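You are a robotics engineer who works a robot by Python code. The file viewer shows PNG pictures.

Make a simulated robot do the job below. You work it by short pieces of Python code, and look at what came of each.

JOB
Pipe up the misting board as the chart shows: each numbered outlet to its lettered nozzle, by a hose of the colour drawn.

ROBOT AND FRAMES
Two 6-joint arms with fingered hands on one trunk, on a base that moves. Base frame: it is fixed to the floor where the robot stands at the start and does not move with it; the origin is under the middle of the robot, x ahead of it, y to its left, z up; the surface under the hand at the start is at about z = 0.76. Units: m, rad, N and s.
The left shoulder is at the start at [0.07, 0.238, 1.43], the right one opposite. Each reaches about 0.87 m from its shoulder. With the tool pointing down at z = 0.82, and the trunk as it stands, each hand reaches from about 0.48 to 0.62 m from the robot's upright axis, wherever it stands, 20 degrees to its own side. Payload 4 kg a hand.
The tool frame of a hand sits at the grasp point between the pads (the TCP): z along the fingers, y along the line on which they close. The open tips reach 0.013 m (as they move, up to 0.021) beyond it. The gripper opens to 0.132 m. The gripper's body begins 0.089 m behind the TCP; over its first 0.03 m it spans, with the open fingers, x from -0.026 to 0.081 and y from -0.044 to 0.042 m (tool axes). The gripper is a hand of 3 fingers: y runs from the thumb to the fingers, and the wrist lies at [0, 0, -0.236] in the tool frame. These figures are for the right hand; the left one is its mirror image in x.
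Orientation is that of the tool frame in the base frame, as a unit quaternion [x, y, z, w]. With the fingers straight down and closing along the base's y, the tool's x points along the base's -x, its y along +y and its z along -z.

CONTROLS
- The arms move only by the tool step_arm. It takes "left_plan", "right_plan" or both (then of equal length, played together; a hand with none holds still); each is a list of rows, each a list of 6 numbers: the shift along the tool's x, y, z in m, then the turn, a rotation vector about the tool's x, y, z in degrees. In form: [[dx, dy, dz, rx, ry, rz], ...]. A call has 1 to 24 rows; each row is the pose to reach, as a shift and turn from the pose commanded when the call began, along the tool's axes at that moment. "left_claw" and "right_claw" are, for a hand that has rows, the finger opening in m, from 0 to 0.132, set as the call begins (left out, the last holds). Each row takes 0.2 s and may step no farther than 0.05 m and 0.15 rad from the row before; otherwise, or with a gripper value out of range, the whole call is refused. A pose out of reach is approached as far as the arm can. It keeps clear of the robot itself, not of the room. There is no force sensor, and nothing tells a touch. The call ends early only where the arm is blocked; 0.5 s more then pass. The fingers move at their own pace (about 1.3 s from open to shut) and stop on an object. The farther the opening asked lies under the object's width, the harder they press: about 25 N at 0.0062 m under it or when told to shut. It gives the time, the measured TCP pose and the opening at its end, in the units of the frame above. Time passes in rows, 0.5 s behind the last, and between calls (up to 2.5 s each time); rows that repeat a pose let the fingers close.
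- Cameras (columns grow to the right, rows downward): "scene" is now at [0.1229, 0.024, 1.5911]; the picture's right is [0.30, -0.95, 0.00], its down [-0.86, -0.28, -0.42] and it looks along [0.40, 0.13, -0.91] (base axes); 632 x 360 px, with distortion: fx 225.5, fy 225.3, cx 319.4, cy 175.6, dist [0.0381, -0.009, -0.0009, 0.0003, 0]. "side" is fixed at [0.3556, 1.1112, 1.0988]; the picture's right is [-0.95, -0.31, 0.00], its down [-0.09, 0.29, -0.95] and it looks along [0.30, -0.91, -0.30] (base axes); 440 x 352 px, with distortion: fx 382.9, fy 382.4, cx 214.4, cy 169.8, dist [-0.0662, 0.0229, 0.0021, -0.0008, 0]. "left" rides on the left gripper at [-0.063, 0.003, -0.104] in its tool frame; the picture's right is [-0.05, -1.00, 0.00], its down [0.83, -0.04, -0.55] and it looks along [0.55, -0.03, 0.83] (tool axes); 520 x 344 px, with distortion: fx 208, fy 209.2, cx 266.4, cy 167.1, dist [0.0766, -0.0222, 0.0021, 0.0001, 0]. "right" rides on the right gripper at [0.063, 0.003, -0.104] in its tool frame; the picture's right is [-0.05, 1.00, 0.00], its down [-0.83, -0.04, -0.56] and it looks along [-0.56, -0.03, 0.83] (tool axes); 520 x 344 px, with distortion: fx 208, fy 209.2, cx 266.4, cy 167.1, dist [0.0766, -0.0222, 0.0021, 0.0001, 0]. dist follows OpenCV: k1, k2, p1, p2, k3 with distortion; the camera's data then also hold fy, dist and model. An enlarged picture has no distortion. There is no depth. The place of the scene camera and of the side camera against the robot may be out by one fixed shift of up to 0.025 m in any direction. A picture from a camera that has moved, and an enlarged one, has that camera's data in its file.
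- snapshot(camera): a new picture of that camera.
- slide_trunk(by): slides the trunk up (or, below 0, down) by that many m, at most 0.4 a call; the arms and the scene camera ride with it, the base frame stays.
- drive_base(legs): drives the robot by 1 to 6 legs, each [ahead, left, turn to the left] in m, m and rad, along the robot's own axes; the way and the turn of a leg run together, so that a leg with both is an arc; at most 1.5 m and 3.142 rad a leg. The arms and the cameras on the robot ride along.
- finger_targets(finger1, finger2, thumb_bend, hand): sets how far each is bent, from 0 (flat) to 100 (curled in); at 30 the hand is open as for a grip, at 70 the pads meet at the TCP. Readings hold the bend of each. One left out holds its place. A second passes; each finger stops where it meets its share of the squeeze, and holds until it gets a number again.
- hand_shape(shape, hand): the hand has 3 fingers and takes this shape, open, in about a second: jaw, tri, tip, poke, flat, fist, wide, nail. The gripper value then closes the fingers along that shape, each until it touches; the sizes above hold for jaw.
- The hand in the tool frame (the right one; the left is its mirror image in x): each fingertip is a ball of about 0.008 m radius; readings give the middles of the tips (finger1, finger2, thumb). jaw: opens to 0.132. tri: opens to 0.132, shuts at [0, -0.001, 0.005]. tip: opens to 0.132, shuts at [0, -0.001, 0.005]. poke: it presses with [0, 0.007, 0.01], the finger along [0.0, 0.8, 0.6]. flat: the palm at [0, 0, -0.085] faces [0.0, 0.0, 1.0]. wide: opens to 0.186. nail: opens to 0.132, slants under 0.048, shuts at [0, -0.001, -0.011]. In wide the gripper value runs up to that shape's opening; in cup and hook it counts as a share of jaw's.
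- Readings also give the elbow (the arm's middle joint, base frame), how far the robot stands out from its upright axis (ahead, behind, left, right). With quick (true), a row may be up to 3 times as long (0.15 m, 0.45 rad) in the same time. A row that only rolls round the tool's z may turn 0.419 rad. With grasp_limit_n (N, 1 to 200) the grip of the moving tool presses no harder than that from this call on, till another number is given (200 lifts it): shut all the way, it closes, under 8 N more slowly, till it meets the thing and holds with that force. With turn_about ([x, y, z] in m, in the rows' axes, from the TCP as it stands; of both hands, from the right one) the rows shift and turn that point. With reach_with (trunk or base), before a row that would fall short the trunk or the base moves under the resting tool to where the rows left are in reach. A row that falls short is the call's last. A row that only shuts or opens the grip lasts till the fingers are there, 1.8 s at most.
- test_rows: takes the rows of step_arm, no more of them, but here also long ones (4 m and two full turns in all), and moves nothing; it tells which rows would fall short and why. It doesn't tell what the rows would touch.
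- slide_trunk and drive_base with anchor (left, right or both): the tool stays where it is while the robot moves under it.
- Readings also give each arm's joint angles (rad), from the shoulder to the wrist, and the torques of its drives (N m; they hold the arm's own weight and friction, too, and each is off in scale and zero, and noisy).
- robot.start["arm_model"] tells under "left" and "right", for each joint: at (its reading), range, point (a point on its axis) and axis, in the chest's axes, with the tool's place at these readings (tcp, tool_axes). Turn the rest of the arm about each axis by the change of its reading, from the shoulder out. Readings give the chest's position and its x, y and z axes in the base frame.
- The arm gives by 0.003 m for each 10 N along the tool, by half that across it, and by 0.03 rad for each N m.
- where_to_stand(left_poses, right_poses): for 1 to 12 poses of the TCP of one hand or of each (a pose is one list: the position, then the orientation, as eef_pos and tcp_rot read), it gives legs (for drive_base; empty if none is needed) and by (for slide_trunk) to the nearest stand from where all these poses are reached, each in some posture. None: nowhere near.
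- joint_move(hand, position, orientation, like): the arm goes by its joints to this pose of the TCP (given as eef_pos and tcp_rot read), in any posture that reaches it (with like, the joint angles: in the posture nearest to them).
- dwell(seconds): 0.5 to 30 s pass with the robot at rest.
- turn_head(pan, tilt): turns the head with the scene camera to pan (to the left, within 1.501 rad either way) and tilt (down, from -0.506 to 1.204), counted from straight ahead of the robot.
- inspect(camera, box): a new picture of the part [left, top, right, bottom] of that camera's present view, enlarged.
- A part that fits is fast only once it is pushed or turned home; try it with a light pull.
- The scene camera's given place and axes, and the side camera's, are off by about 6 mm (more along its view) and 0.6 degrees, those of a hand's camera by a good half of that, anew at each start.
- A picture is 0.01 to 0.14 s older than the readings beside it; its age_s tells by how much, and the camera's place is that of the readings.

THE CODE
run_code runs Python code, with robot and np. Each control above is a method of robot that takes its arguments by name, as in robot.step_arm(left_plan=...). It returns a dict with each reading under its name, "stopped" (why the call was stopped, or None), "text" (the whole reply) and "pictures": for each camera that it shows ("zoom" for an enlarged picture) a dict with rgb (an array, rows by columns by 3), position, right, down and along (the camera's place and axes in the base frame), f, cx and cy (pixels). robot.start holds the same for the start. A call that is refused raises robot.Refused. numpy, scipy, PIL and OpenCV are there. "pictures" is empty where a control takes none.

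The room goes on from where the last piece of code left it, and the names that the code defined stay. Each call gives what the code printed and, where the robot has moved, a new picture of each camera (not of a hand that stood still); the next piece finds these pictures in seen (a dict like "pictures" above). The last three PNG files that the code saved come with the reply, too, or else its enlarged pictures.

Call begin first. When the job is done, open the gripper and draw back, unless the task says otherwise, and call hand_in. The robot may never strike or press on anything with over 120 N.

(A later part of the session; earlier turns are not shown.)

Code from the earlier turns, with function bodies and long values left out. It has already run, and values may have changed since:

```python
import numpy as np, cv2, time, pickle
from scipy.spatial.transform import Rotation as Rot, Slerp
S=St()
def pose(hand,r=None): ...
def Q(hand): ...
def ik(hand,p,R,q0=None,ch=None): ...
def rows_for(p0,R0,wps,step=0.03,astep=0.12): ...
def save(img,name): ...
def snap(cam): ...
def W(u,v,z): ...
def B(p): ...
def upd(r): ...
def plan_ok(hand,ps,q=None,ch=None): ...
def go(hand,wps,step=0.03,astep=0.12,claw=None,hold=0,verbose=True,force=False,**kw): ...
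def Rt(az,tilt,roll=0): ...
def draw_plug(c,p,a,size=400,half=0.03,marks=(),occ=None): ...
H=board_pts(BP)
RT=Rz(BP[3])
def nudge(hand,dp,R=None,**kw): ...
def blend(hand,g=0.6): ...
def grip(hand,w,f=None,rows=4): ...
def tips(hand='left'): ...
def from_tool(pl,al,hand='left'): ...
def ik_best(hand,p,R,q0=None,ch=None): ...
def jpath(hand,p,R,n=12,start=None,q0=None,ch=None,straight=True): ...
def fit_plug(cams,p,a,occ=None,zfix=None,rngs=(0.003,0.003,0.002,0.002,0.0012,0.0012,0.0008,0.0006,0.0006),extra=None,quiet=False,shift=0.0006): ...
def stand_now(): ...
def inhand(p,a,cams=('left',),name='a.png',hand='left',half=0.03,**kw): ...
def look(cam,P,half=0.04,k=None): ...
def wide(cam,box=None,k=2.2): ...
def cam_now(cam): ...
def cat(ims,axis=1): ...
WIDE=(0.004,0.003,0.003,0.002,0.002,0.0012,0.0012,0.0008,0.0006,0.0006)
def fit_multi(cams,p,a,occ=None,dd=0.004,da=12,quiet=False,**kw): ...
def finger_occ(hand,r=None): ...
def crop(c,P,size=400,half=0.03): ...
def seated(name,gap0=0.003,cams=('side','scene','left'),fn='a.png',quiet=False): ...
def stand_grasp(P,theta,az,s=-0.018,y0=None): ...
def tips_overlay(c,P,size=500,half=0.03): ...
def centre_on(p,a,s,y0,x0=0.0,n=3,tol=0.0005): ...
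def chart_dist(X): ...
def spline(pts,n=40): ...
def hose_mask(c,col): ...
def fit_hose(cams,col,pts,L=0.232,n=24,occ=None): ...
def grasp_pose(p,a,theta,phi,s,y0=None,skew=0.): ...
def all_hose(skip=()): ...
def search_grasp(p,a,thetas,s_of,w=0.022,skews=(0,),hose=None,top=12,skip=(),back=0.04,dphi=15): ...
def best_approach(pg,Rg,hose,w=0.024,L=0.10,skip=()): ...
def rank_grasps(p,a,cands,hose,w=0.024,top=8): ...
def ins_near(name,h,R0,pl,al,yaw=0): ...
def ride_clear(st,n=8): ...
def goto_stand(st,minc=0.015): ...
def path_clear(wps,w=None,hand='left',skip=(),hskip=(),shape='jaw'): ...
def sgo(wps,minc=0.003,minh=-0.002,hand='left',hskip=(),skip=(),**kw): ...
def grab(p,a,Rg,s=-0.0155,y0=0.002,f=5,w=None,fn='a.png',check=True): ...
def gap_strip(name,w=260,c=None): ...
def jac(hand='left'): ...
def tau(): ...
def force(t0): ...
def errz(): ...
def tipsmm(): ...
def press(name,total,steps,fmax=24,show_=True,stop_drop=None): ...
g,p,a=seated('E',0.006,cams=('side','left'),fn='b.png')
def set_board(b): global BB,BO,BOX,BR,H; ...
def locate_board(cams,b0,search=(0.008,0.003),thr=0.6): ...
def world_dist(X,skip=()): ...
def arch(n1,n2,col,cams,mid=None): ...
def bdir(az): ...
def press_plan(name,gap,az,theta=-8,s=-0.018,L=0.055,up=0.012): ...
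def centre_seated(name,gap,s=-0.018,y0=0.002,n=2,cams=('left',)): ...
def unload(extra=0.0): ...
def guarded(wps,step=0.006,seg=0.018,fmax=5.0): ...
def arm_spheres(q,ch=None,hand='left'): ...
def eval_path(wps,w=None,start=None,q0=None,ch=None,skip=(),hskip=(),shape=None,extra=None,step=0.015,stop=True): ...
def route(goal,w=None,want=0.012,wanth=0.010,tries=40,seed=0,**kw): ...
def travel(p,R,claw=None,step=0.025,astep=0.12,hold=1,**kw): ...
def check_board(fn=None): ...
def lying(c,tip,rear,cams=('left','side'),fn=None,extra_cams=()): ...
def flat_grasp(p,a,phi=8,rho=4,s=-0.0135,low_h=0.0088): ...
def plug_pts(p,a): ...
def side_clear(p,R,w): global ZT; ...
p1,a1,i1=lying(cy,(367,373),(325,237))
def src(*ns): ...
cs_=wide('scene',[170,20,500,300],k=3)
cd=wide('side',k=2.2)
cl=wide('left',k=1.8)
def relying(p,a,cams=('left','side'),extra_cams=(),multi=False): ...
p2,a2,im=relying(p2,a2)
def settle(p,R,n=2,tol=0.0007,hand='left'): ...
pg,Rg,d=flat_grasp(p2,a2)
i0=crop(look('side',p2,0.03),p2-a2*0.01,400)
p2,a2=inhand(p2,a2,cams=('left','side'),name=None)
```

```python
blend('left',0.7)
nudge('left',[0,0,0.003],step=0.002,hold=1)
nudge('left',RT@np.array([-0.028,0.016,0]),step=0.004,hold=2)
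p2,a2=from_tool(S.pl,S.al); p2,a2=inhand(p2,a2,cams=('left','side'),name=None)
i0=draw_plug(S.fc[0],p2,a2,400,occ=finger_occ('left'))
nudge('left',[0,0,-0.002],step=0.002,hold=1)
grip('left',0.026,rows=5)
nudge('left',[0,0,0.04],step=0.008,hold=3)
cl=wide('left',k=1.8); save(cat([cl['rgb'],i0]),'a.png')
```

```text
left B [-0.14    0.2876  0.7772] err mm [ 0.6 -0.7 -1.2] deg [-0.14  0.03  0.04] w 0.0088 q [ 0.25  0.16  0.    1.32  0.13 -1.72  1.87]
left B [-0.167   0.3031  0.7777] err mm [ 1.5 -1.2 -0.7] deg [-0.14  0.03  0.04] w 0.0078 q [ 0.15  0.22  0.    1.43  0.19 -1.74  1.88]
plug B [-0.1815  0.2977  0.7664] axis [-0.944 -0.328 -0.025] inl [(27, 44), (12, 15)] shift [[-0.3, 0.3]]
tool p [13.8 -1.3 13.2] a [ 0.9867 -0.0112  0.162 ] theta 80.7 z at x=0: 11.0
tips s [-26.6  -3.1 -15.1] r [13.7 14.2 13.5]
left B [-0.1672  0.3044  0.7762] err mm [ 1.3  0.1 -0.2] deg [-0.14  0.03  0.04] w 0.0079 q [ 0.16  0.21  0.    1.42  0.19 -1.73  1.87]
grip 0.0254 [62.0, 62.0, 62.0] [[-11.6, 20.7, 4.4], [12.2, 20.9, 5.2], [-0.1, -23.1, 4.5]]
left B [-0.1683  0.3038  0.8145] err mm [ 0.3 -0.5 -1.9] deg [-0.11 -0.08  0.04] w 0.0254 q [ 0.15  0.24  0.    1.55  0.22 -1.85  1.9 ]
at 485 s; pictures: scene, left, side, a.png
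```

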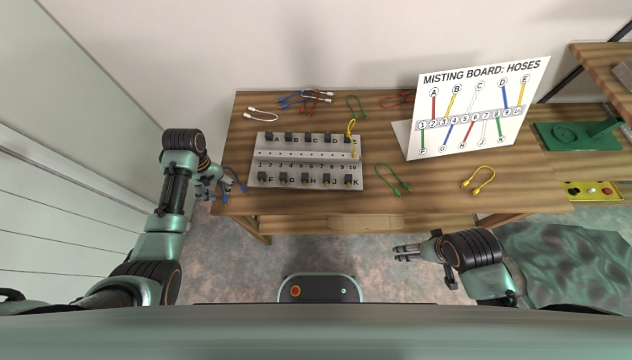

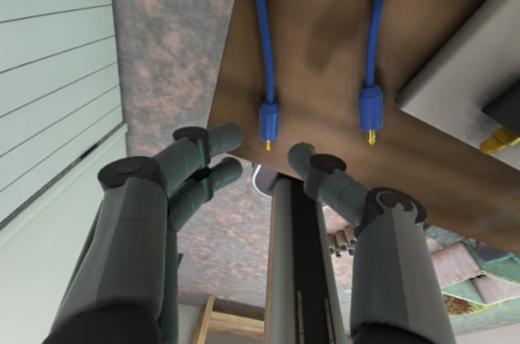

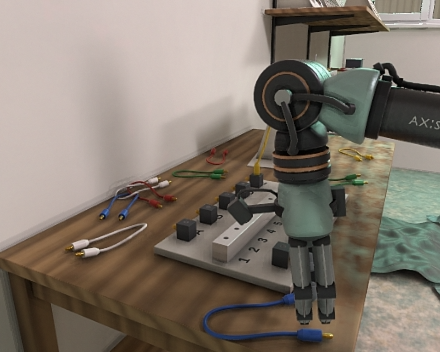

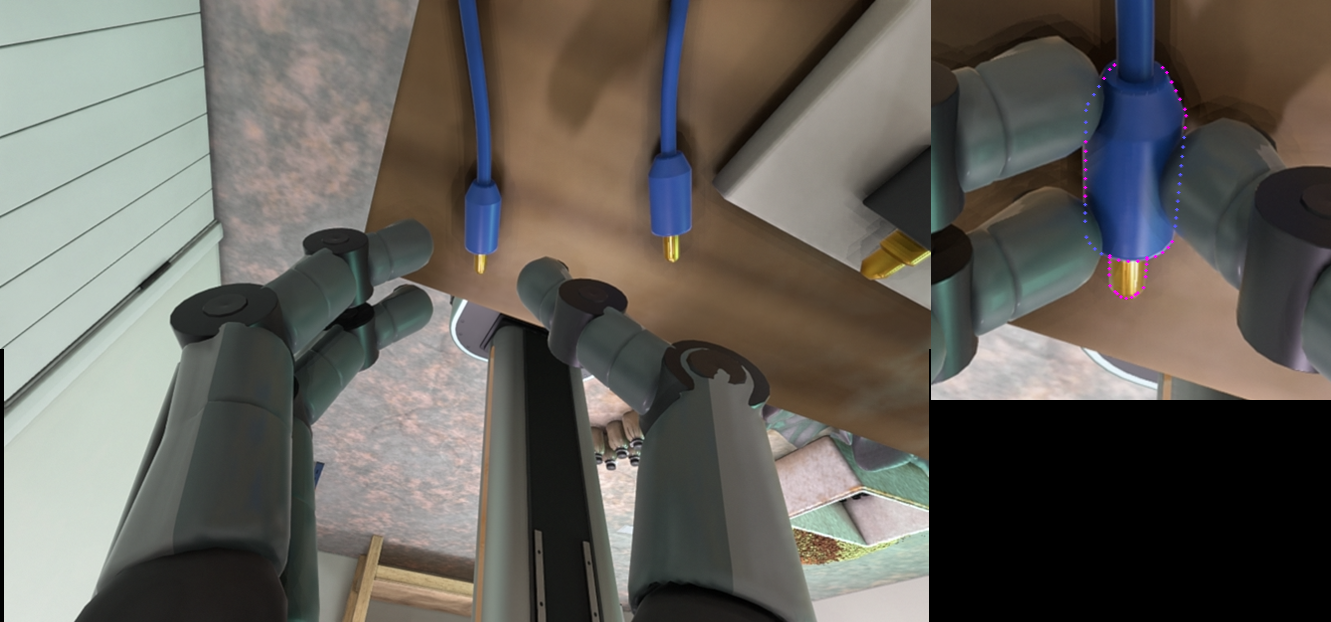

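```python
p1,a1,im=lying(cl,(672,262),(670,155)); save(im,'a.png')
for phi in (0,3,8):
    pg,Rg,d=flat_grasp(p1,a1,phi=phi); print(phi,B(pg),round(d*1000,1),[round(side_clear(pg,Rg,w)*1000,1) for w in (0.018,0.022,0.026)])
print(B(BO),BB)
```

```text
score 4.48 plug B [-0.1425  0.2355  0.77  ] axis [-0.775 -0.612  0.155] inl [(52, 68), (18, 19)] shift [[-0.3, 0.3]]
0 [-0.1317  0.2436  0.7733] 0.5 [np.float64(-10.6), np.float64(-11.2), np.float64(-12.5)]
3 [-0.1314  0.2437  0.7739] 1.1 [np.float64(-10.1), np.float64(-11.3), np.float64(-12.6)]
8 [-0.1309  0.2441  0.7749] 2.1 [np.float64(-10.3), np.float64(-11.6), np.float64(-12.9)]
[-0.0141  0.0203  0.    ] [  0.4892   0.4137   0.8061 -10.8046   0.038    0.076    0.088    0.    ]
at 485 s; pictures: a.png
```

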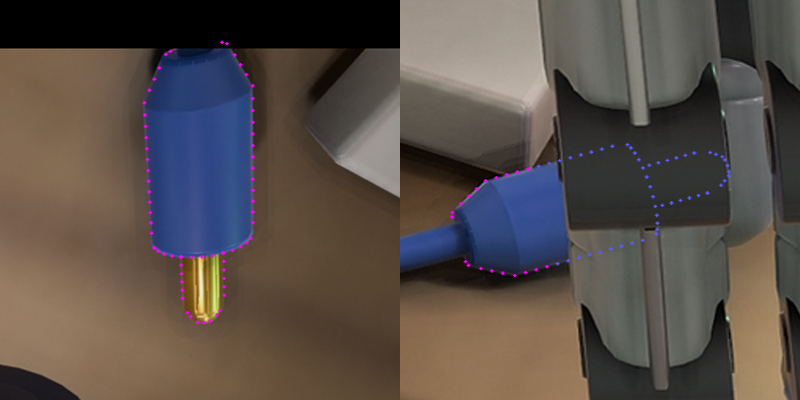

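```python
Rp=Rot.from_rotvec(RT[:,0]*np.radians(20)).as_matrix()@Rt(0,0)
th=np.array([0,-0.0075-0.025-0.002,0.004])
print(Rp[:,1]@RT)
path=[(-0.141,0.217,0.80),(-0.141,0.217,0.7725),(-0.152,0.228,0.7725),(-0.157,0.243,0.7725),(-0.157,0.258,0.7725)]
wps=[(W(*x)-Rp@th,Rp) for x in path]
print([np.round(np.array(clearance(p,R,0.05))*[1000,1],1) for p,R in wps],[round(hose_clear(p,R,plug_pts(p2,a2),0.05)*1000,1) for p,R in wps])
travel(wps[0][0]+[0,0,0.005],Rp,claw=0.05,hold=3); print(tipsmm(),B(tips('left')))
```

```text
[-0.      0.9397  0.342 ]
[array([19.4, 46. ]), array([ 3., 46.]), array([ 3., 46.]), array([ 3., 46.]), array([ 3., 46.])] [np.float64(43.9), np.float64(21.4), np.float64(13.4), np.float64(13.4), np.float64(18.1)]
route try 39 clear 23.5 hoses 285.4 qc 2.08 [ 0.13 -0.13  0.    1.57 -0.48 -1.7   1.53]
left B [-0.1422  0.2466  0.8192] err mm [-1.2 -1.5 -1.4] deg [ 0.09  0.07 -0.09] w 0.0492 q [ 0.12 -0.14  0.    1.58 -0.49 -1.7   1.53]
[[-11.5, 32.6, 6.4], [11.9, 32.6, 4.9], [-0.3, -34.2, 4.4]] [[-0.1306  0.2794  0.8244]
 [-0.154   0.2789  0.8258]
 [-0.1419  0.216   0.8033]]
at 488 s; pictures: scene, left, side
```

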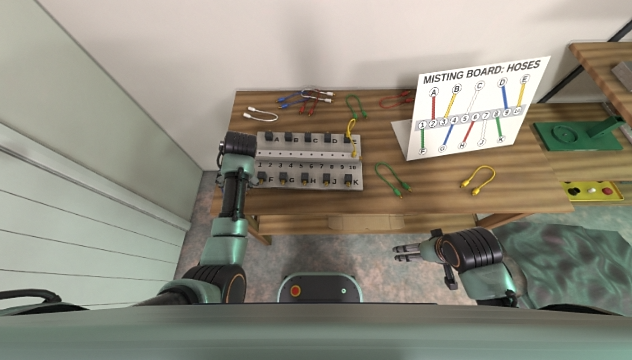

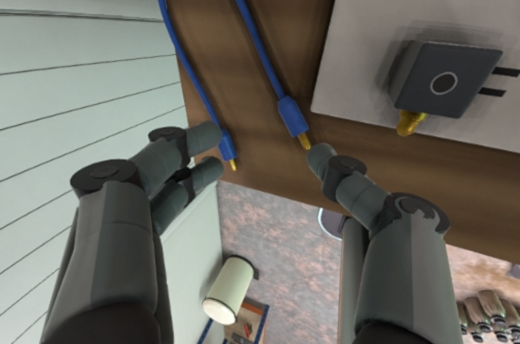

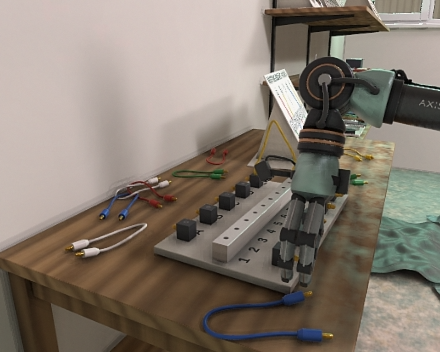

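```python
go('left',wps[1],step=0.008,hold=2); print(B(tips('left'))[2])
go('left',wps[2:],step=0.004,hold=2); print(B(tips('left'))[2])
i0=snap('left')['rgb']
nudge('left',RT@np.array([0,-0.006,0.004]),step=0.004)
nudge('left',RT@np.array([0,0.006,0.03]),step=0.01,hold=3)
cl=wide('left',k=1.8); save(cat([cl['rgb'],i0]),'a.png')
```

```text
left B [-0.14    0.246   0.7873] err mm [ 1.  -2.1 -0.8] deg [0.21 0.05 0.02] w 0.0492 q [ 0.13 -0.13  0.    1.48 -0.48 -1.61  1.58]
[-0.1397  0.2154  0.7714]
left B [-0.1575  0.2881  0.7866] err mm [-0.5 -0.9 -1.5] deg [0.08 0.16 0.04] w 0.049 q [ 0.07 -0.02  0.    1.55 -0.37 -1.62  1.56]
[-0.1572  0.2575  0.7707]
left B [-0.1568  0.2818  0.7914] err mm [ 0.2 -1.2 -0.7] deg [0.08 0.16 0.04] w 0.049 q [ 0.07 -0.04  0.    1.56 -0.39 -1.63  1.56]
left B [-0.1556  0.2878  0.8205] err mm [ 1.4 -1.3 -1.6] deg [0.08 0.16 0.04] w 0.049 q [ 0.08 -0.02  0.    1.65 -0.38 -1.72  1.52]
at 496 s; pictures: scene, left, side, a.png
```

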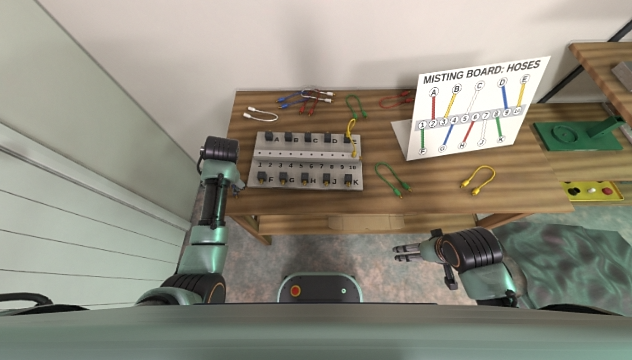

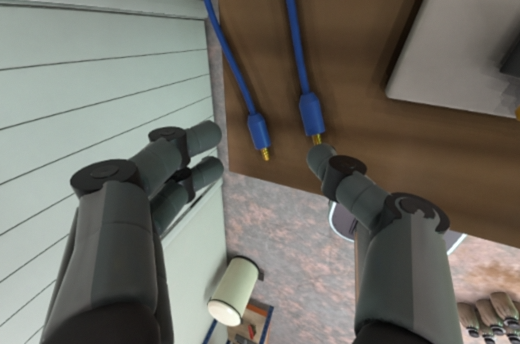

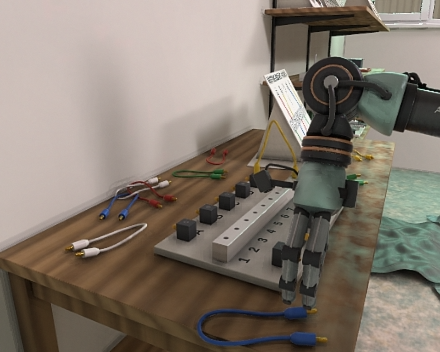

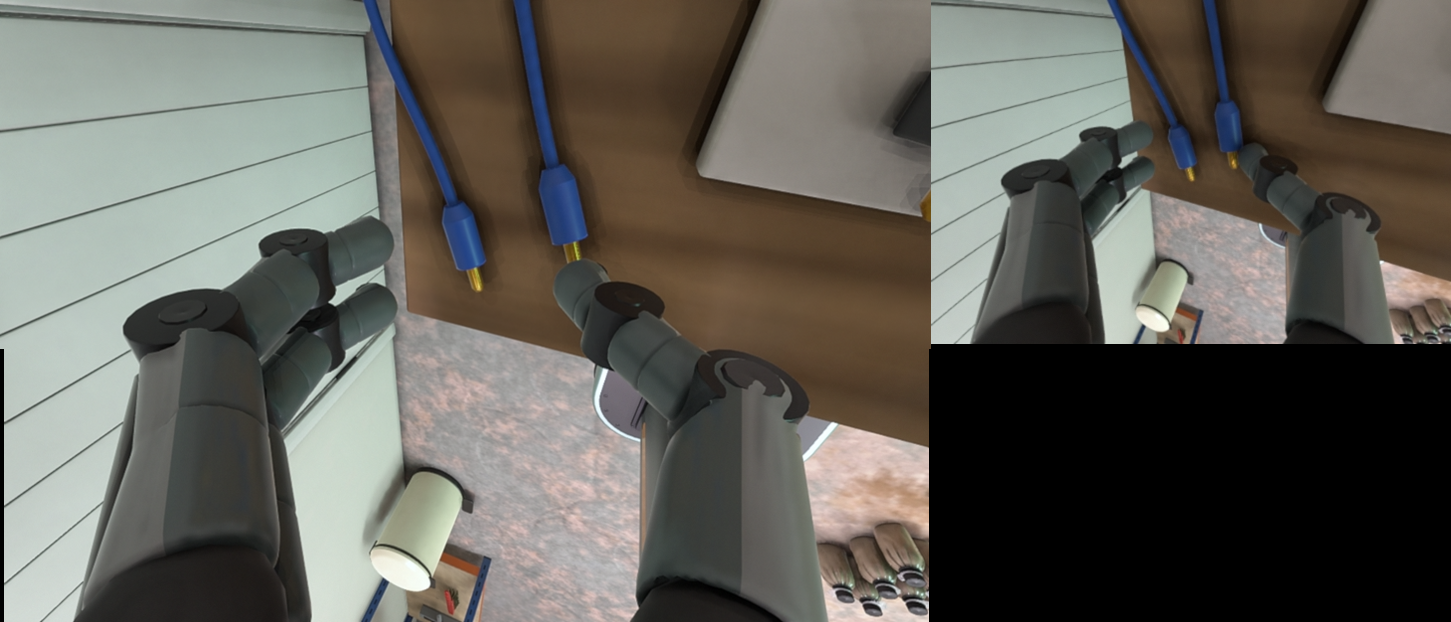

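```python
p1,a1,im=lying(cl,(575,268),(556,168)); p2,a2,im2=lying(cl,(479,290),(456,203))
pg,Rg,d=flat_grasp(p1,a1,phi=2); print(B(pg),round(d*1000,1),side_clear(pg,Rg,0.024),hose_clear(pg,Rg,plug_pts(p2,a2),0.024))
travel(pg+[0,0,0.025],Rg,claw=0.024,hold=4)
p1,a1,im=relying(p1,a1); save(cat([im,im2]),'a.png'); print(tipsmm())
# is the level hand in reach from this stand?
for n in 'FG':
    Rh=Rt(0,90); ph=H[n]+[0,0,0.03]
    print(n,ik_best('left',ph,Rh,Q('left'),None),clearance(H[n]+[0,0,0.0205],Rh,0.012))
```

```text
score 5.5 plug B [-0.1549  0.2659  0.7696] axis [-0.902 -0.414  0.122] inl [(49, 59), (56, 70)] shift [[-0.6, -0.3]]
score 6.45 plug B [-0.1766  0.3074  0.7668] axis [-0.94  -0.341 -0.009] inl [(60, 70), (64, 72)] shift [[-0.4, -0.3]]
[-0.1423  0.2712  0.7737] 0.8 0.006140367667214 0.0070276599146225655
route try 0 clear 9.5 hoses 329.7 qc 0.00 [ 0.17  0.13  0.    1.5   0.08 -1.73  1.99]
left B [-0.1418  0.2709  0.7969] err mm [ 0.5 -0.3 -1.8] deg [ 0.08  0.11 -0.1 ] w 0.024 q [ 0.16  0.12  0.    1.5   0.07 -1.73  2.  ]
plug B [-0.1549  0.2669  0.7697] axis [-0.901 -0.413  0.131] inl [(50, 68), (40, 45)] shift [[-0.9, 0.2]]
[[-11.6, 19.0, 5.3], [12.5, 20.2, 3.8], [0.3, -21.0, 4.4]]
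F (array([-0.2709, -0.0862,  0.    ,  1.2917, -0.0296,  0.5495,  1.5142]), 3.596617261261918e-11, 0.3152297174043599) (np.float64(0.00046837992064074734), 16)
G (array([-0.2612, -0.2533,  0.    ,  1.2346, -0.1026,  0.5933,  1.4122]), 1.6034367196490866e-13, 0.1481156391886162) (np.float64(0.00046837992064074387), 16)
at 500 s; pictures: scene, left, side, a.png
```

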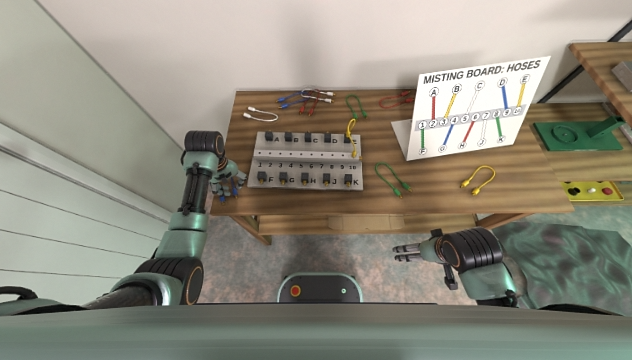

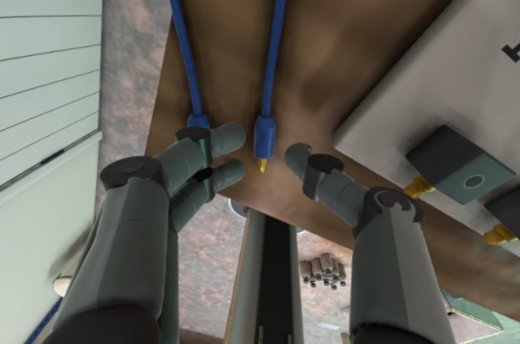

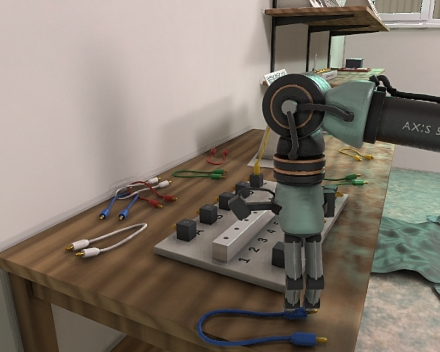

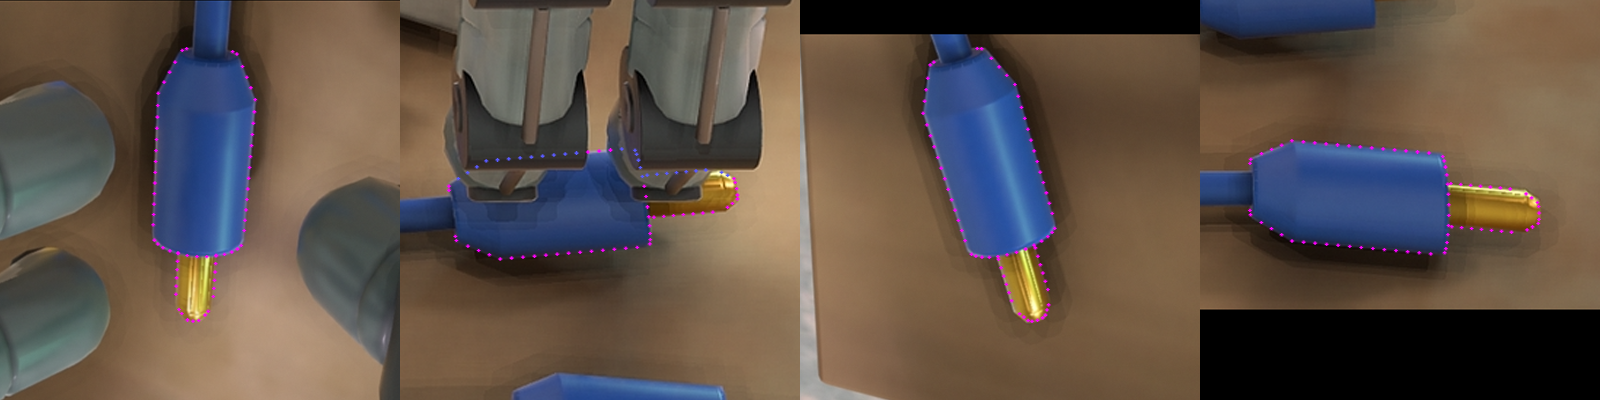

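```python
def down_to_table(pg,Rg,extra=0.0012):
    go('left',(pg+[0,0,0.006],Rg),step=0.008,hold=2,verbose=False); settle(pg+[0,0,0.006],Rg)
    nudge('left',[0,0,-0.006-extra],step=0.003,hold=3,verbose=False)
    print('tips z',B(tips('left'))[:,2],'TCP-goal',np.round((pose('left')[0]-pg)@RT*1000,1),'lag',round(errz()*1000,1))
pg,Rg,d=flat_grasp(p1,a1,phi=2,s=-0.013)
down_to_table(pg,Rg)
grip('left',0,f=8,rows=8)
print('tips z',B(tips('left'))[:,2])
p1,a1=inhand(p1,a1,cams=('left','side'),name='a.png')
```

```text
tips z [0.7709 0.7733 0.7693] TCP-goal [1.3 0.4 1.6] lag 0.5
grip 0.0099 [68.0, 67.0, 67.0] [[-12.3, 11.2, 4.6], [12.9, 12.0, 5.1], [-0.3, -13.2, 4.3]]
tips z [0.7706 0.771  0.7696]
plug B [-0.1539  0.2657  0.769 ] axis [-0.894 -0.435  0.106] inl [(28, 48), (2, 5)] shift [[0.0, 0.3]]
tool p [14.2 -1.1  6.2] a [ 0.997  -0.015  -0.0754] theta 94.3 z at x=0: 7.3
tips s [-26.5  -1.4 -14.1] r [12.4 13.1 12.7]
at 507 s; pictures: scene, left, side, a.png
```

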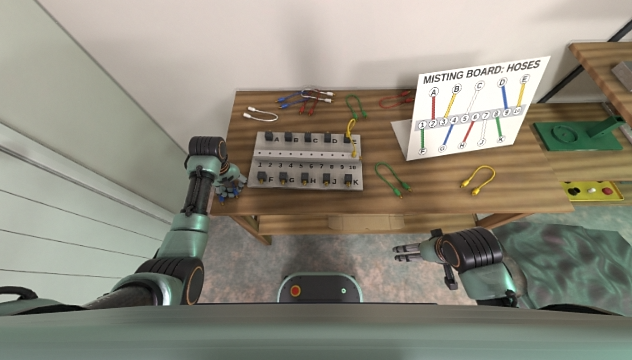

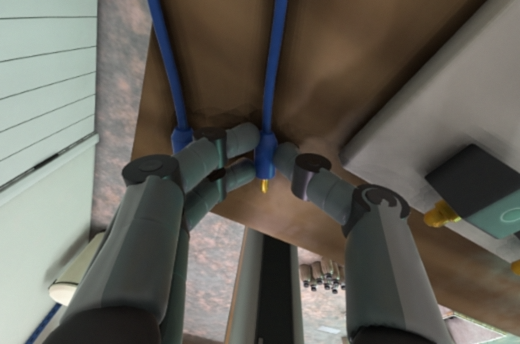

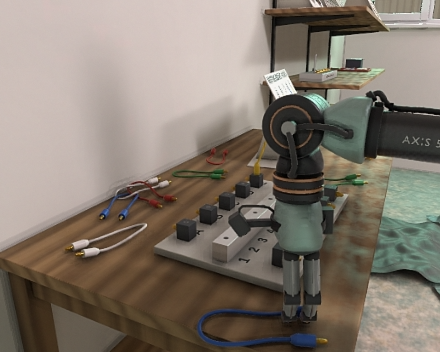

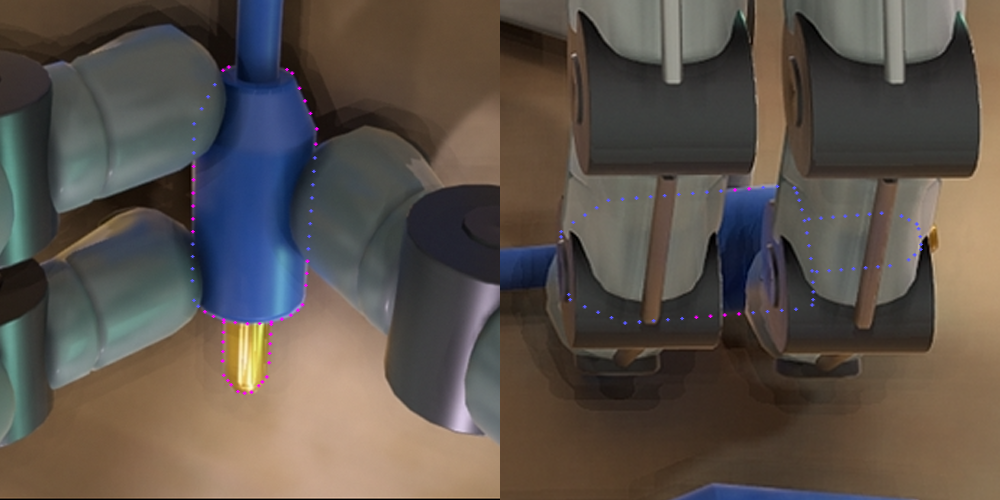

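```python
blend('left',0.7)
p0,R0=S.cmd['left']
az0=np.degrees(np.arctan2(*(-a1@RT)[1::-1])); print('az0',az0)
def pitch_up(az1,dz=0.06,pitch=90,n=10,dp=(0,0,0)):
    p0,R0=S.cmd['left']; R1=Rt(az1,pitch); SL=Slerp([0,1],Rot.from_matrix([R0,R1]))
    w=[(p0+[0,0,0.005],R0)]
    for k in range(1,n+1):
        t=k/n; w.append((p0+[0,0,0.005+(dz-0.005)*t]+RT@np.array(dp,float)*t,SL(t).as_matrix()))
    return w
wps=pitch_up(10,0.06,dp=(-0.01,-0.01,0))
print([round(clearance(p,R,0.012)[0]*1000) for p,R in wps], plan_ok('left',rows_for(*S.cmd['left'],wps,0.02,0.12)))
go('left',wps[:4],step=0.008,astep=0.10,hold=0); print(tipsmm()); i0=snap('left')['rgb']
if S.r['left_width']>0.007:
    go('left',wps[4:],step=0.01,astep=0.12,hold=1); print(tipsmm())
p,a=from_tool(S.pl,S.al); p,a=inhand(p,a,cams=('left','side'),name='a.png',rngs=WIDE)
```

```text
az0 25.960684497774064
[5, 10, 13, 17, 21, 25, 31, 36, 43, 48, 37] (0.06712045682048569, 4.440892098500626e-16, np.float64(0.4108342308698866), array([-0.5075,  0.031 ,  0.    ,  1.788 , -1.3785, -0.1776,  3.002 ]))
left B [-0.1434  0.2696  0.7947] err mm [ 1.2  0.3 -1.6] deg [-0.15  0.49 -0.17] w 0.0092 q [-0.18  0.06  0.    1.81 -0.12 -1.23  1.98]
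[[-12.3, 11.2, 4.6], [12.9, 12.0, 5.1], [-0.1, -15.0, 3.2]]
Traceback (most recent call last):
  File "code113", line 14, in <module>
    go('left',wps[4:],step=0.01,astep=0.12,hold=1); print(tipsmm())
    ~~^^^^^^^^^^^^^^^^^^^^^^^^^^^^^^^^^^^^^^^^^^^^
MoveErr: left unreachable err 0.0670 margin 0.000 jump 0.41 q [-0.5068  0.0306  0.      1.7874 -1.3792 -0.1774  3.002 ]
at 510 s; pictures: scene, left, side
```

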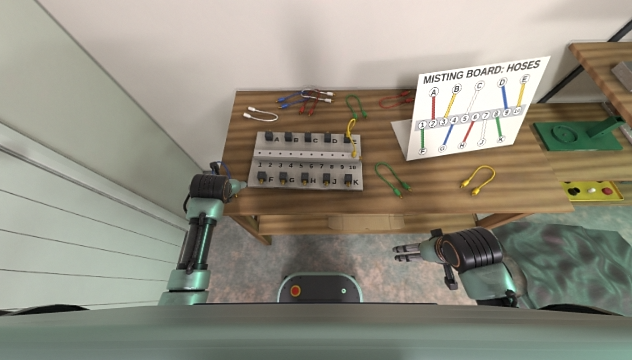

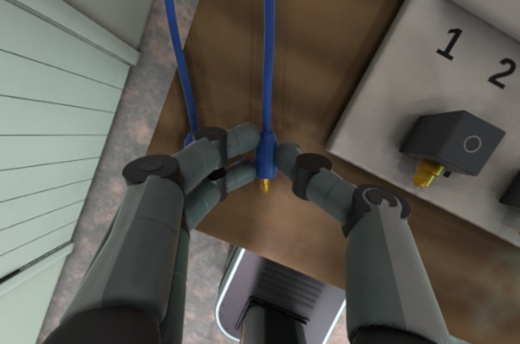

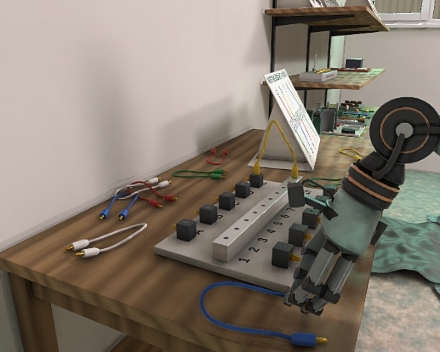

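```python
p0,R0=S.cmd['left']
for pe,az in [(W(-0.15,0.25,0.84),0),(W(-0.15,0.25,0.84),5),(W(-0.15,0.25,0.84),-5)]:
    mid=(W(-0.145,0.26,0.81),Rt(az+3,45))
    qm=ik('left',*mid,Q('left'),None)[0]
    for st in (False,True):
        w=[mid]+jpath('left',pe,Rt(az,90),n=10,start=mid,q0=qm,straight=st)
        print(az,st,[round(clearance(p,R,0.012)[0]*1000) for p,R in w], plan_ok('left',rows_for(p0,R0,w,0.02,0.12)))
    print(np.round([B(p) for p,R in jpath('left',pe,Rt(az,90),n=10,start=mid,q0=qm,straight=False)],3)[::2])
```

```text
0 False [28, 23, 21, 22, 25, 28, 33, 36, 41, 40, 41] (2.989718892453286e-08, 0.4807527679568858, np.float64(0.1393876638323749), array([-0.4264,  0.09  ,  0.    ,  1.4117,  0.0808,  0.5839,  1.5866]))
0 True [28, 30, 33, 36, 39, 43, 46, 49, 52, 47, 41] (8.665252654845178e-09, 0.4807527679568858, np.float64(0.43532225775564504), array([-0.4264,  0.09  ,  0.    ,  1.4117,  0.0808,  0.5839,  1.5866]))
[[-0.137  0.257  0.808]
 [-0.126  0.253  0.809]
 [-0.122  0.25   0.814]
 [-0.127  0.249  0.822]
 [-0.14   0.249  0.833]]
5 False [27, 21, 20, 18, 17, 18, 22, 28, 35, 40, 41] (1.8119407486703602e-08, 0.44001946792370117, np.float64(0.13532319403743787), array([-0.4248,  0.0386,  0.    ,  1.4158,  0.2012,  0.5845,  1.4389]))
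5 True [27, 30, 33, 36, 40, 43, 46, 50, 52, 47, 41] (1.4289919808111634e-08, 0.4400194679237334, np.float64(0.5193398559187512), array([-0.4248,  0.0386,  0.    ,  1.4158,  0.2012,  0.5845,  1.4389]))
[[-0.137  0.251  0.808]
 [-0.125  0.238  0.808]
 [-0.121  0.233  0.813]
 [-0.126  0.234  0.822]
 [-0.14   0.243  0.834]]
-5 False [28, 25, 26, 29, 31, 34, 37, 41, 42, 40, 41] (3.978060166986255e-08, 0.4871237505494727, np.float64(0.1274663825987013), array([-0.4224,  0.1406,  0.    ,  1.4005, -0.0387,  0.5987,  1.7323]))
-5 True [28, 31, 33, 36, 39, 42, 46, 49, 52, 47, 41] (1.5706478183598698e-08, 0.4871237505494727, np.float64(0.3752056278412481), array([-0.4224,  0.1406,  0.    ,  1.4005, -0.0387,  0.5987,  1.7323]))
[[-0.136  0.263  0.809]
 [-0.125  0.267  0.81 ]
 [-0.121  0.268  0.815]
 [-0.126  0.264  0.824]
 [-0.14   0.255  0.834]]
at 510 s; pictures: none, as the robot has not moved
```

```python
def jblend(p,R,n=12,lift=0.0,start=None,q0=None):
    """exact joint-space blend (safe through the wrist's straight posture)"""
    w=jpath('left',p,R,n=n,start=start,q0=q0,straight=False)
    return [(a+[0,0,lift*np.sin(np.pi*(k+1)/n)],b) for k,(a,b) in enumerate(w)]
mid=(W(-0.15,0.26,0.812),Rt(0,45)); qm=ik('left',*mid,Q('left'),None)[0]
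w=[mid]+jblend(W(-0.155,0.25,0.845),Rt(-3,90),n=10,start=mid,q0=qm)
go('left',w,step=0.015,astep=0.13,hold=2); print(tipsmm())
p,a=from_tool(S.pl,S.al); p,a=inhand(p,a,cams=('left','side'),name='a.png',rngs=WIDE)
```

```text
left B [-0.1566  0.2512  0.8418] err mm [-1.6  1.2 -3.2] deg [0.31 0.34 0.13] w 0.0 q [-0.46  0.12  0.    1.45  0.02  0.58  1.66]
[[-12.0, 2.8, 5.9], [11.6, 2.9, 4.3], [0.0, -3.8, 3.2]]
plug B [-0.1571  0.2507  0.8296] axis [-0.233 -0.095 -0.968] inl [(3, 25), (0, 4)] shift [[-0.0, 0.0]]
tool p [12.2 -0.6 -0.5] a [ 0.9687 -0.1119 -0.2218] theta 102.8 z at x=0: 2.3
tips s [-25.3  -2.1 -12.3] r [1.  5.6 4.7]
at 513 s; pictures: scene, left, side, a.png
```

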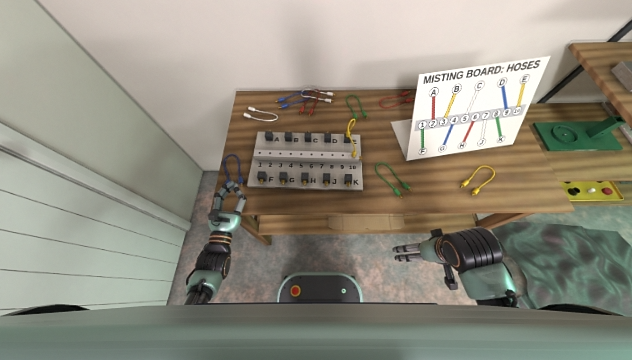

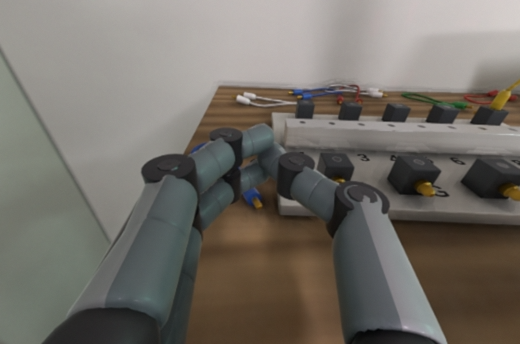

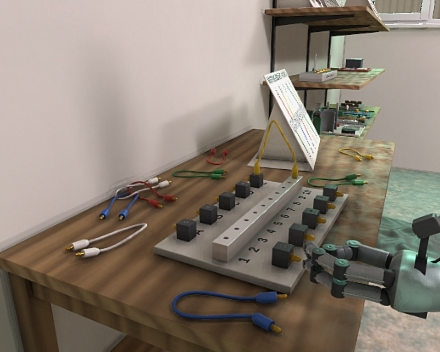

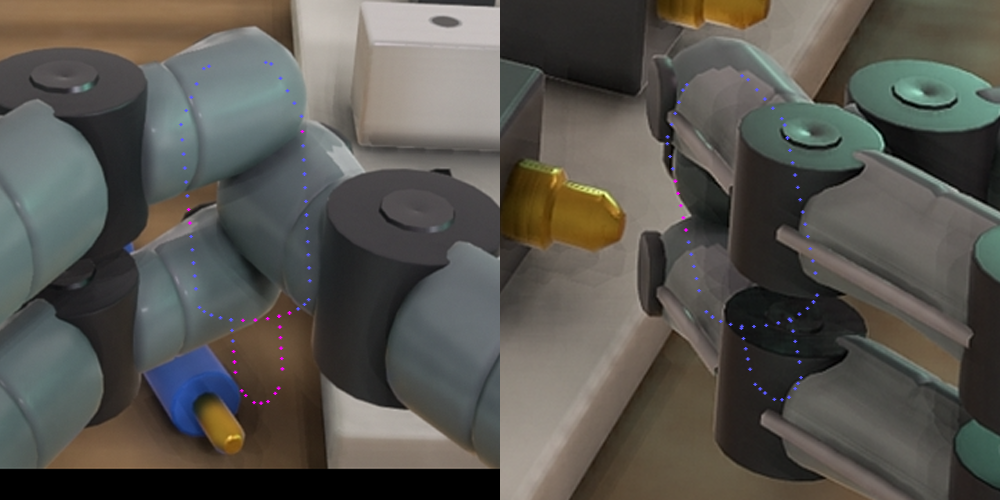

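```python
MISHAPS=['blue hose slipped from the pinch at ~4 cm height and fell back on the table (t=512)']
grip('left',0.014,f=8,rows=5)
P=pose('left')[0]
ij=crop(look('left',P,0.035),P,500,0.035); js=crop(look('scene',P,0.035),P,500,0.05)
upd(robot.hand_shape(shape='nail',hand='left')); grip('left',0.014,f=8,rows=8)
P2=P+pose('left')[1]@np.array([0,0,-0.011])
inl=crop(look('left',P2,0.035),P2,500,0.035); ns=crop(look('scene',P2,0.035),P2,500,0.05)
sd=crop(look('side',P2,0.035),P2,500,0.035)
save(cat([cat([ij,js]),cat([inl,ns,sd])],0),'a.png')
```

```text
grip 0.0147 [66.0, 66.0, 65.0] [[-11.5, 14.3, 4.8], [12.0, 15.4, 4.1], [-0.5, -16.3, 4.1]]
grip 0.0148 [71.0, 71.0, 56.0] [[-12.4, 15.0, -10.5], [12.2, 15.1, -11.2], [-0.2, -15.8, -11.3]]
at 520 s; pictures: scene, left, side, a.png
```

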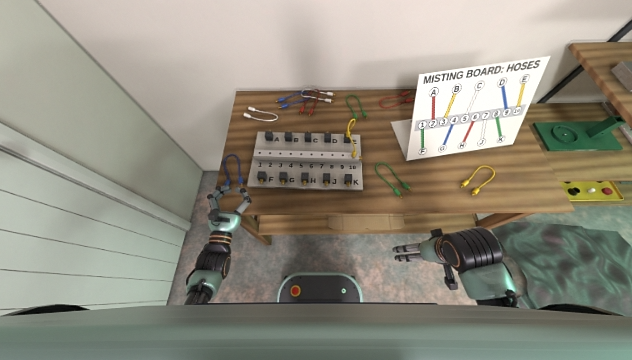

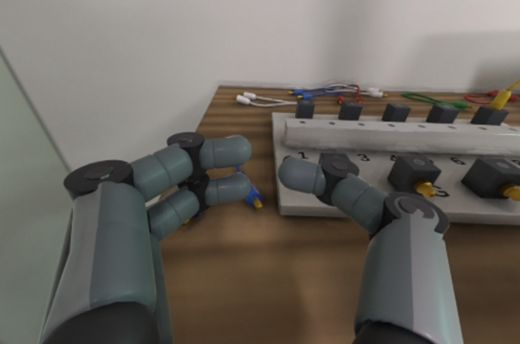

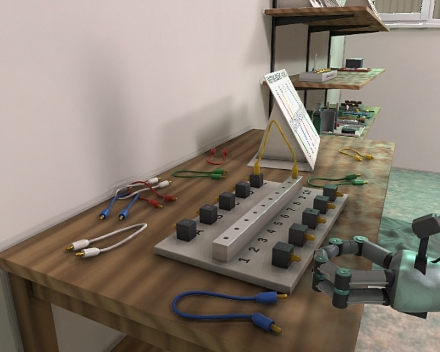

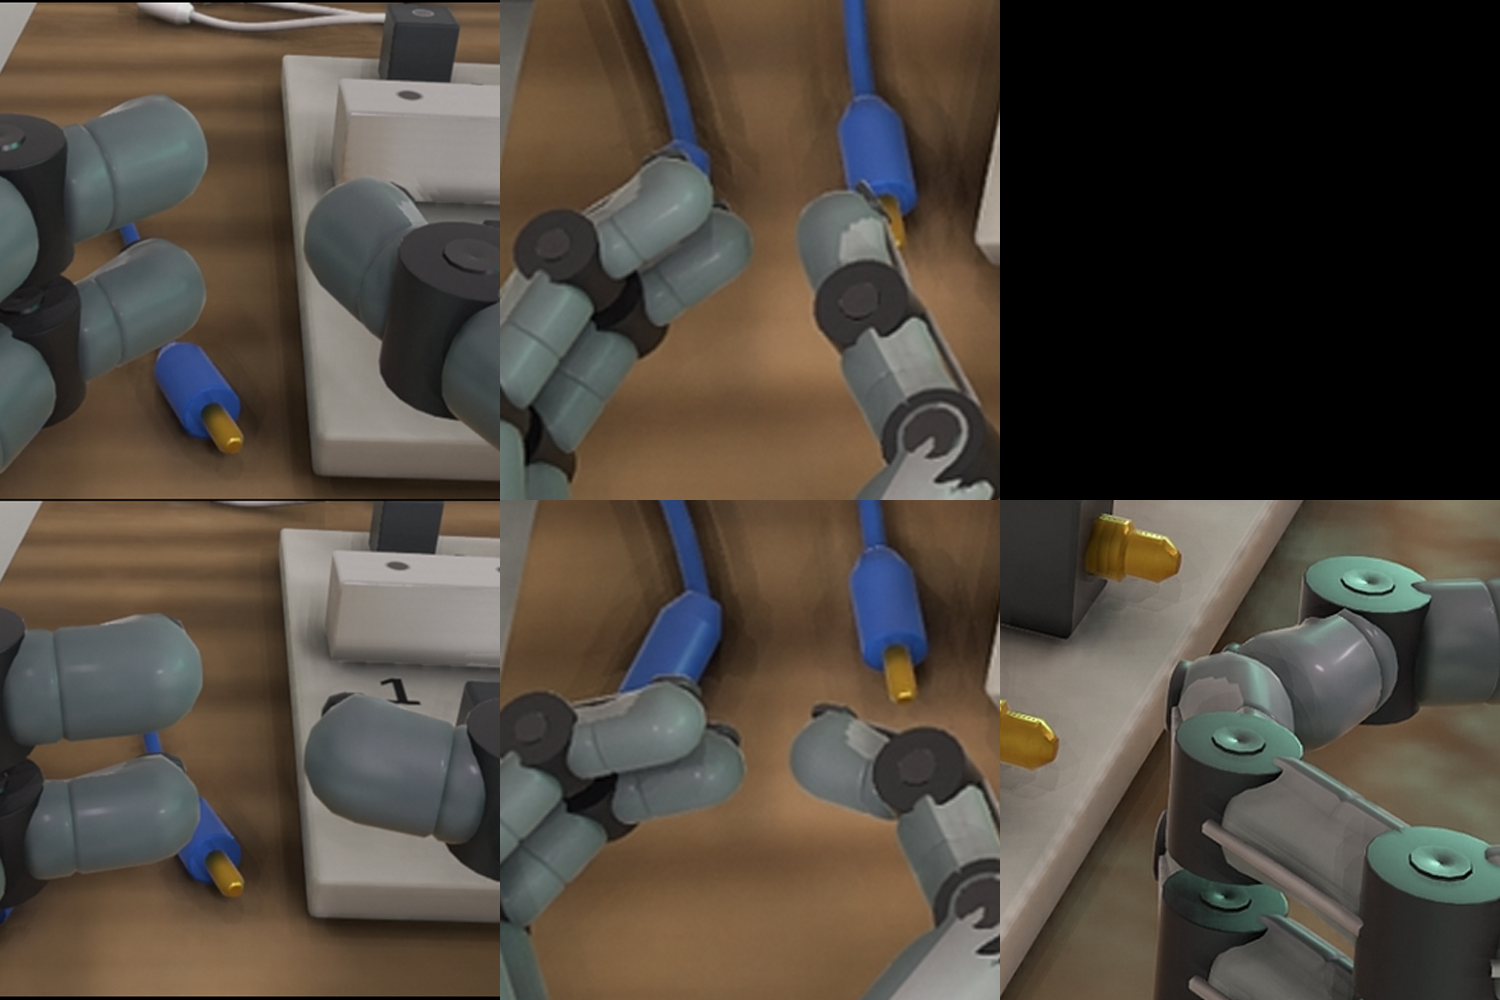

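```python
ims=[]
for sh in ('tip','tri'):
    upd(robot.hand_shape(shape=sh,hand='left')); grip('left',0.012,f=8,rows=8)
    ims.append(cat([crop(look('left',P,0.035),P,400,0.035),crop(look('scene',P,0.035),P,400,0.05)]))
upd(robot.hand_shape(shape='jaw',hand='left')); grip('left',0.024,f=8,rows=7)
save(cat(ims),'a.png')
cs_=wide('scene',[195,135,285,225],k=4); save(cs_['rgb'],'b.png')
```

```text
grip 0.0111 [66.0, 67.0, 67.0] [[-11.3, 14.0, 4.3], [12.0, 12.4, 4.8], [0.3, -15.1, 4.0]]
grip 0.0125 [66.0, 67.0, 66.0] [[-12.5, 13.8, 5.2], [11.7, 13.5, 5.2], [-0.2, -15.3, 3.6]]
grip 0.0231 [63.0, 63.0, 63.0] [[-11.8, 19.3, 4.3], [12.1, 19.2, 4.5], [0.1, -20.9, 3.8]]
at 535 s; pictures: scene, left, side, a.png, b.png
```

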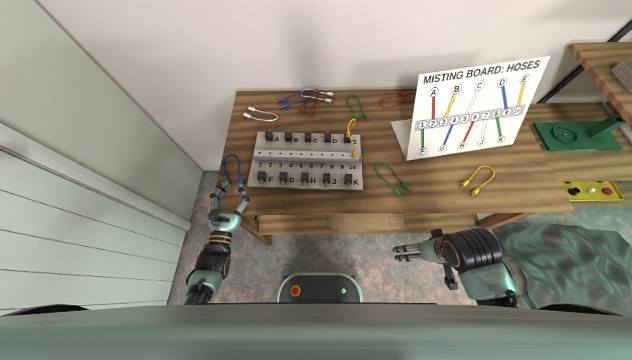

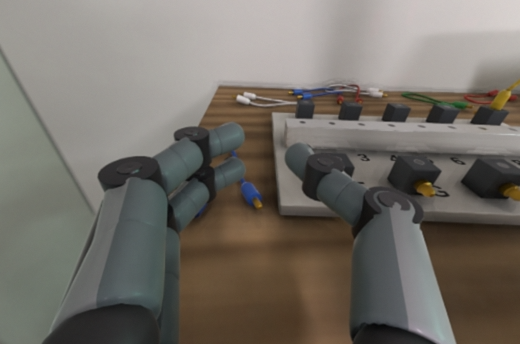

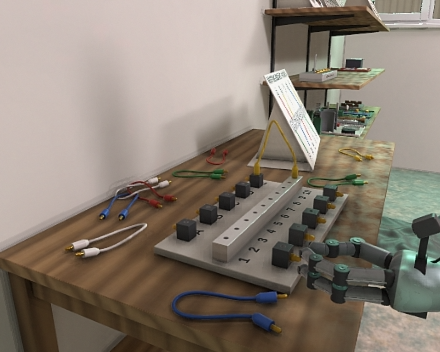

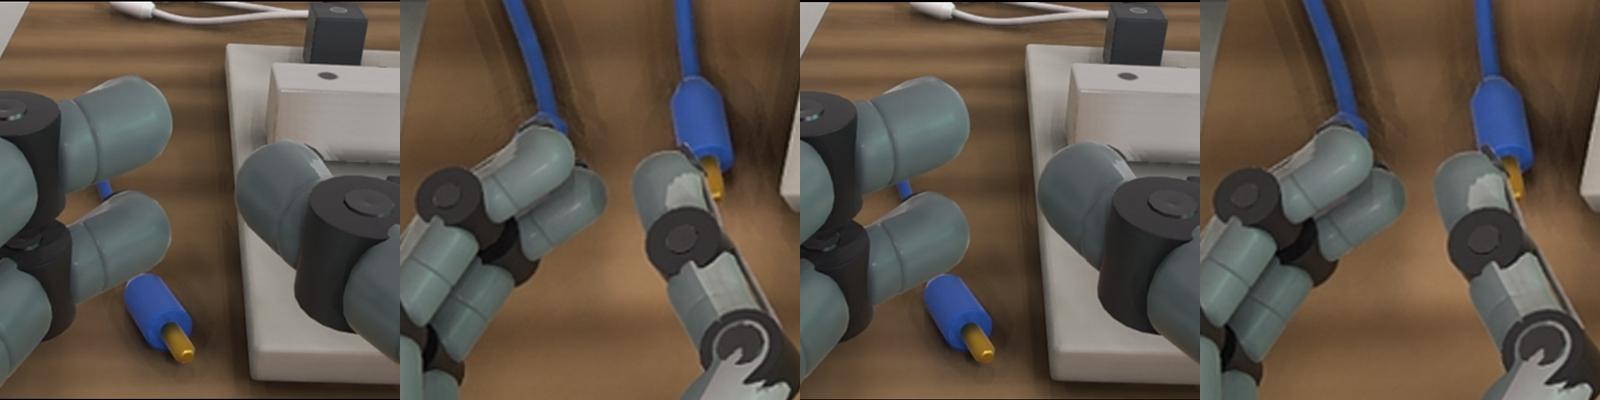

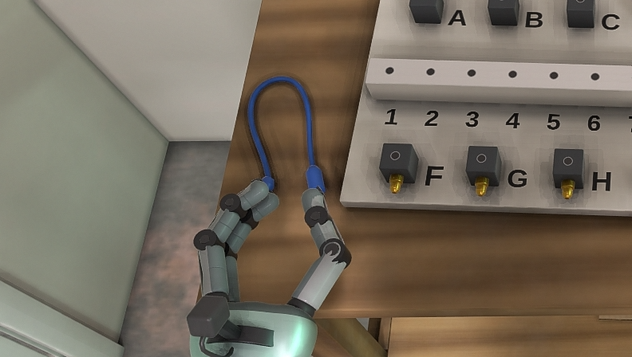

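```python
w=jblend(W(-0.135,0.262,0.83),Rt(0,15),n=12)
print([round(clearance(p,R,0.024)[0]*1000) for p,R in w])
go('left',w,step=0.02,astep=0.14,hold=3)
cl=wide('left',k=1.8); save(cl['rgb'],'a.png')
```

```text
[41, 37, 28, 21, 16, 13, 12, 13, 14, 19, 28, 42]
left B [-0.1361  0.2597  0.8285] err mm [-1.1 -2.3 -1.5] deg [ 0.17 -0.08 -0.14] w 0.0231 q [-0.05  0.17  0.    1.82  0.16 -1.51  1.62]
at 539 s; pictures: scene, left, side, a.png
```

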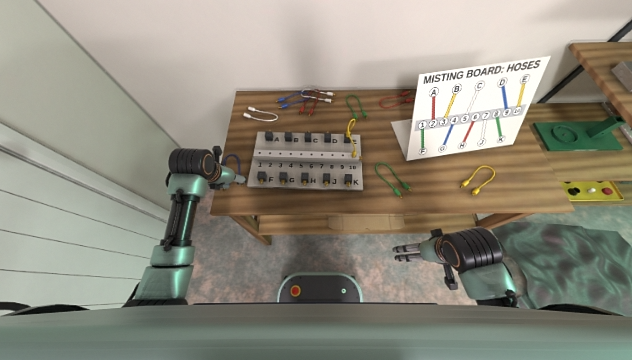

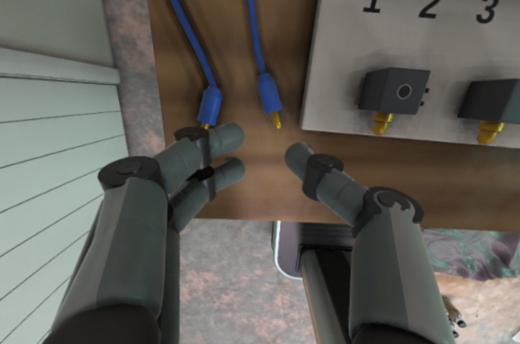

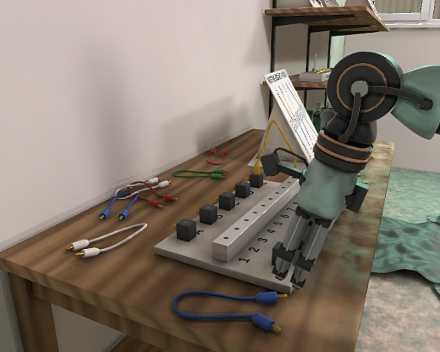

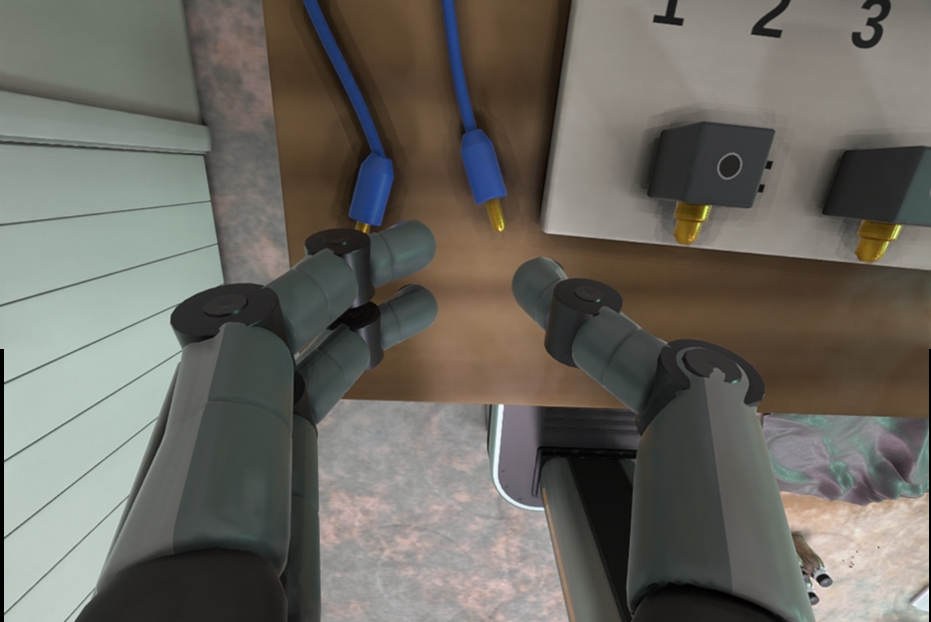

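```python
p1,a1,im=lying(cl,(500,231),(472,130)); p2,a2,im2=lying(cl,(358,247),(379,155)); save(cat([im,im2]),'a.png')
pg,Rg,d=flat_grasp(p1,a1,phi=0,rho=1,s=-0.011); print(B(pg),round(d*1000,1),[round(side_clear(pg,Rg,w)*1000,1) for w in (0.014,0.018,0.022)],hose_clear(pg,Rg,plug_pts(p2,a2),0.02))
```

```text
Traceback (most recent call last):
  File "code119", line 1, in <module>
    p1,a1,im=lying(cl,(500,231),(472,130)); p2,a2,im2=lying(cl,(358,247),(379,155)); save(cat([im,im2]),'a.png')
             ~~~~~^^^^^^^^^^^^^^^^^^^^^^^^
IndexError: only integers, slices (`:`), ellipsis (`...`), numpy.newaxis (`None`) and integer or boolean arrays are valid indices
at 539 s; pictures: 932_zoom.png
```

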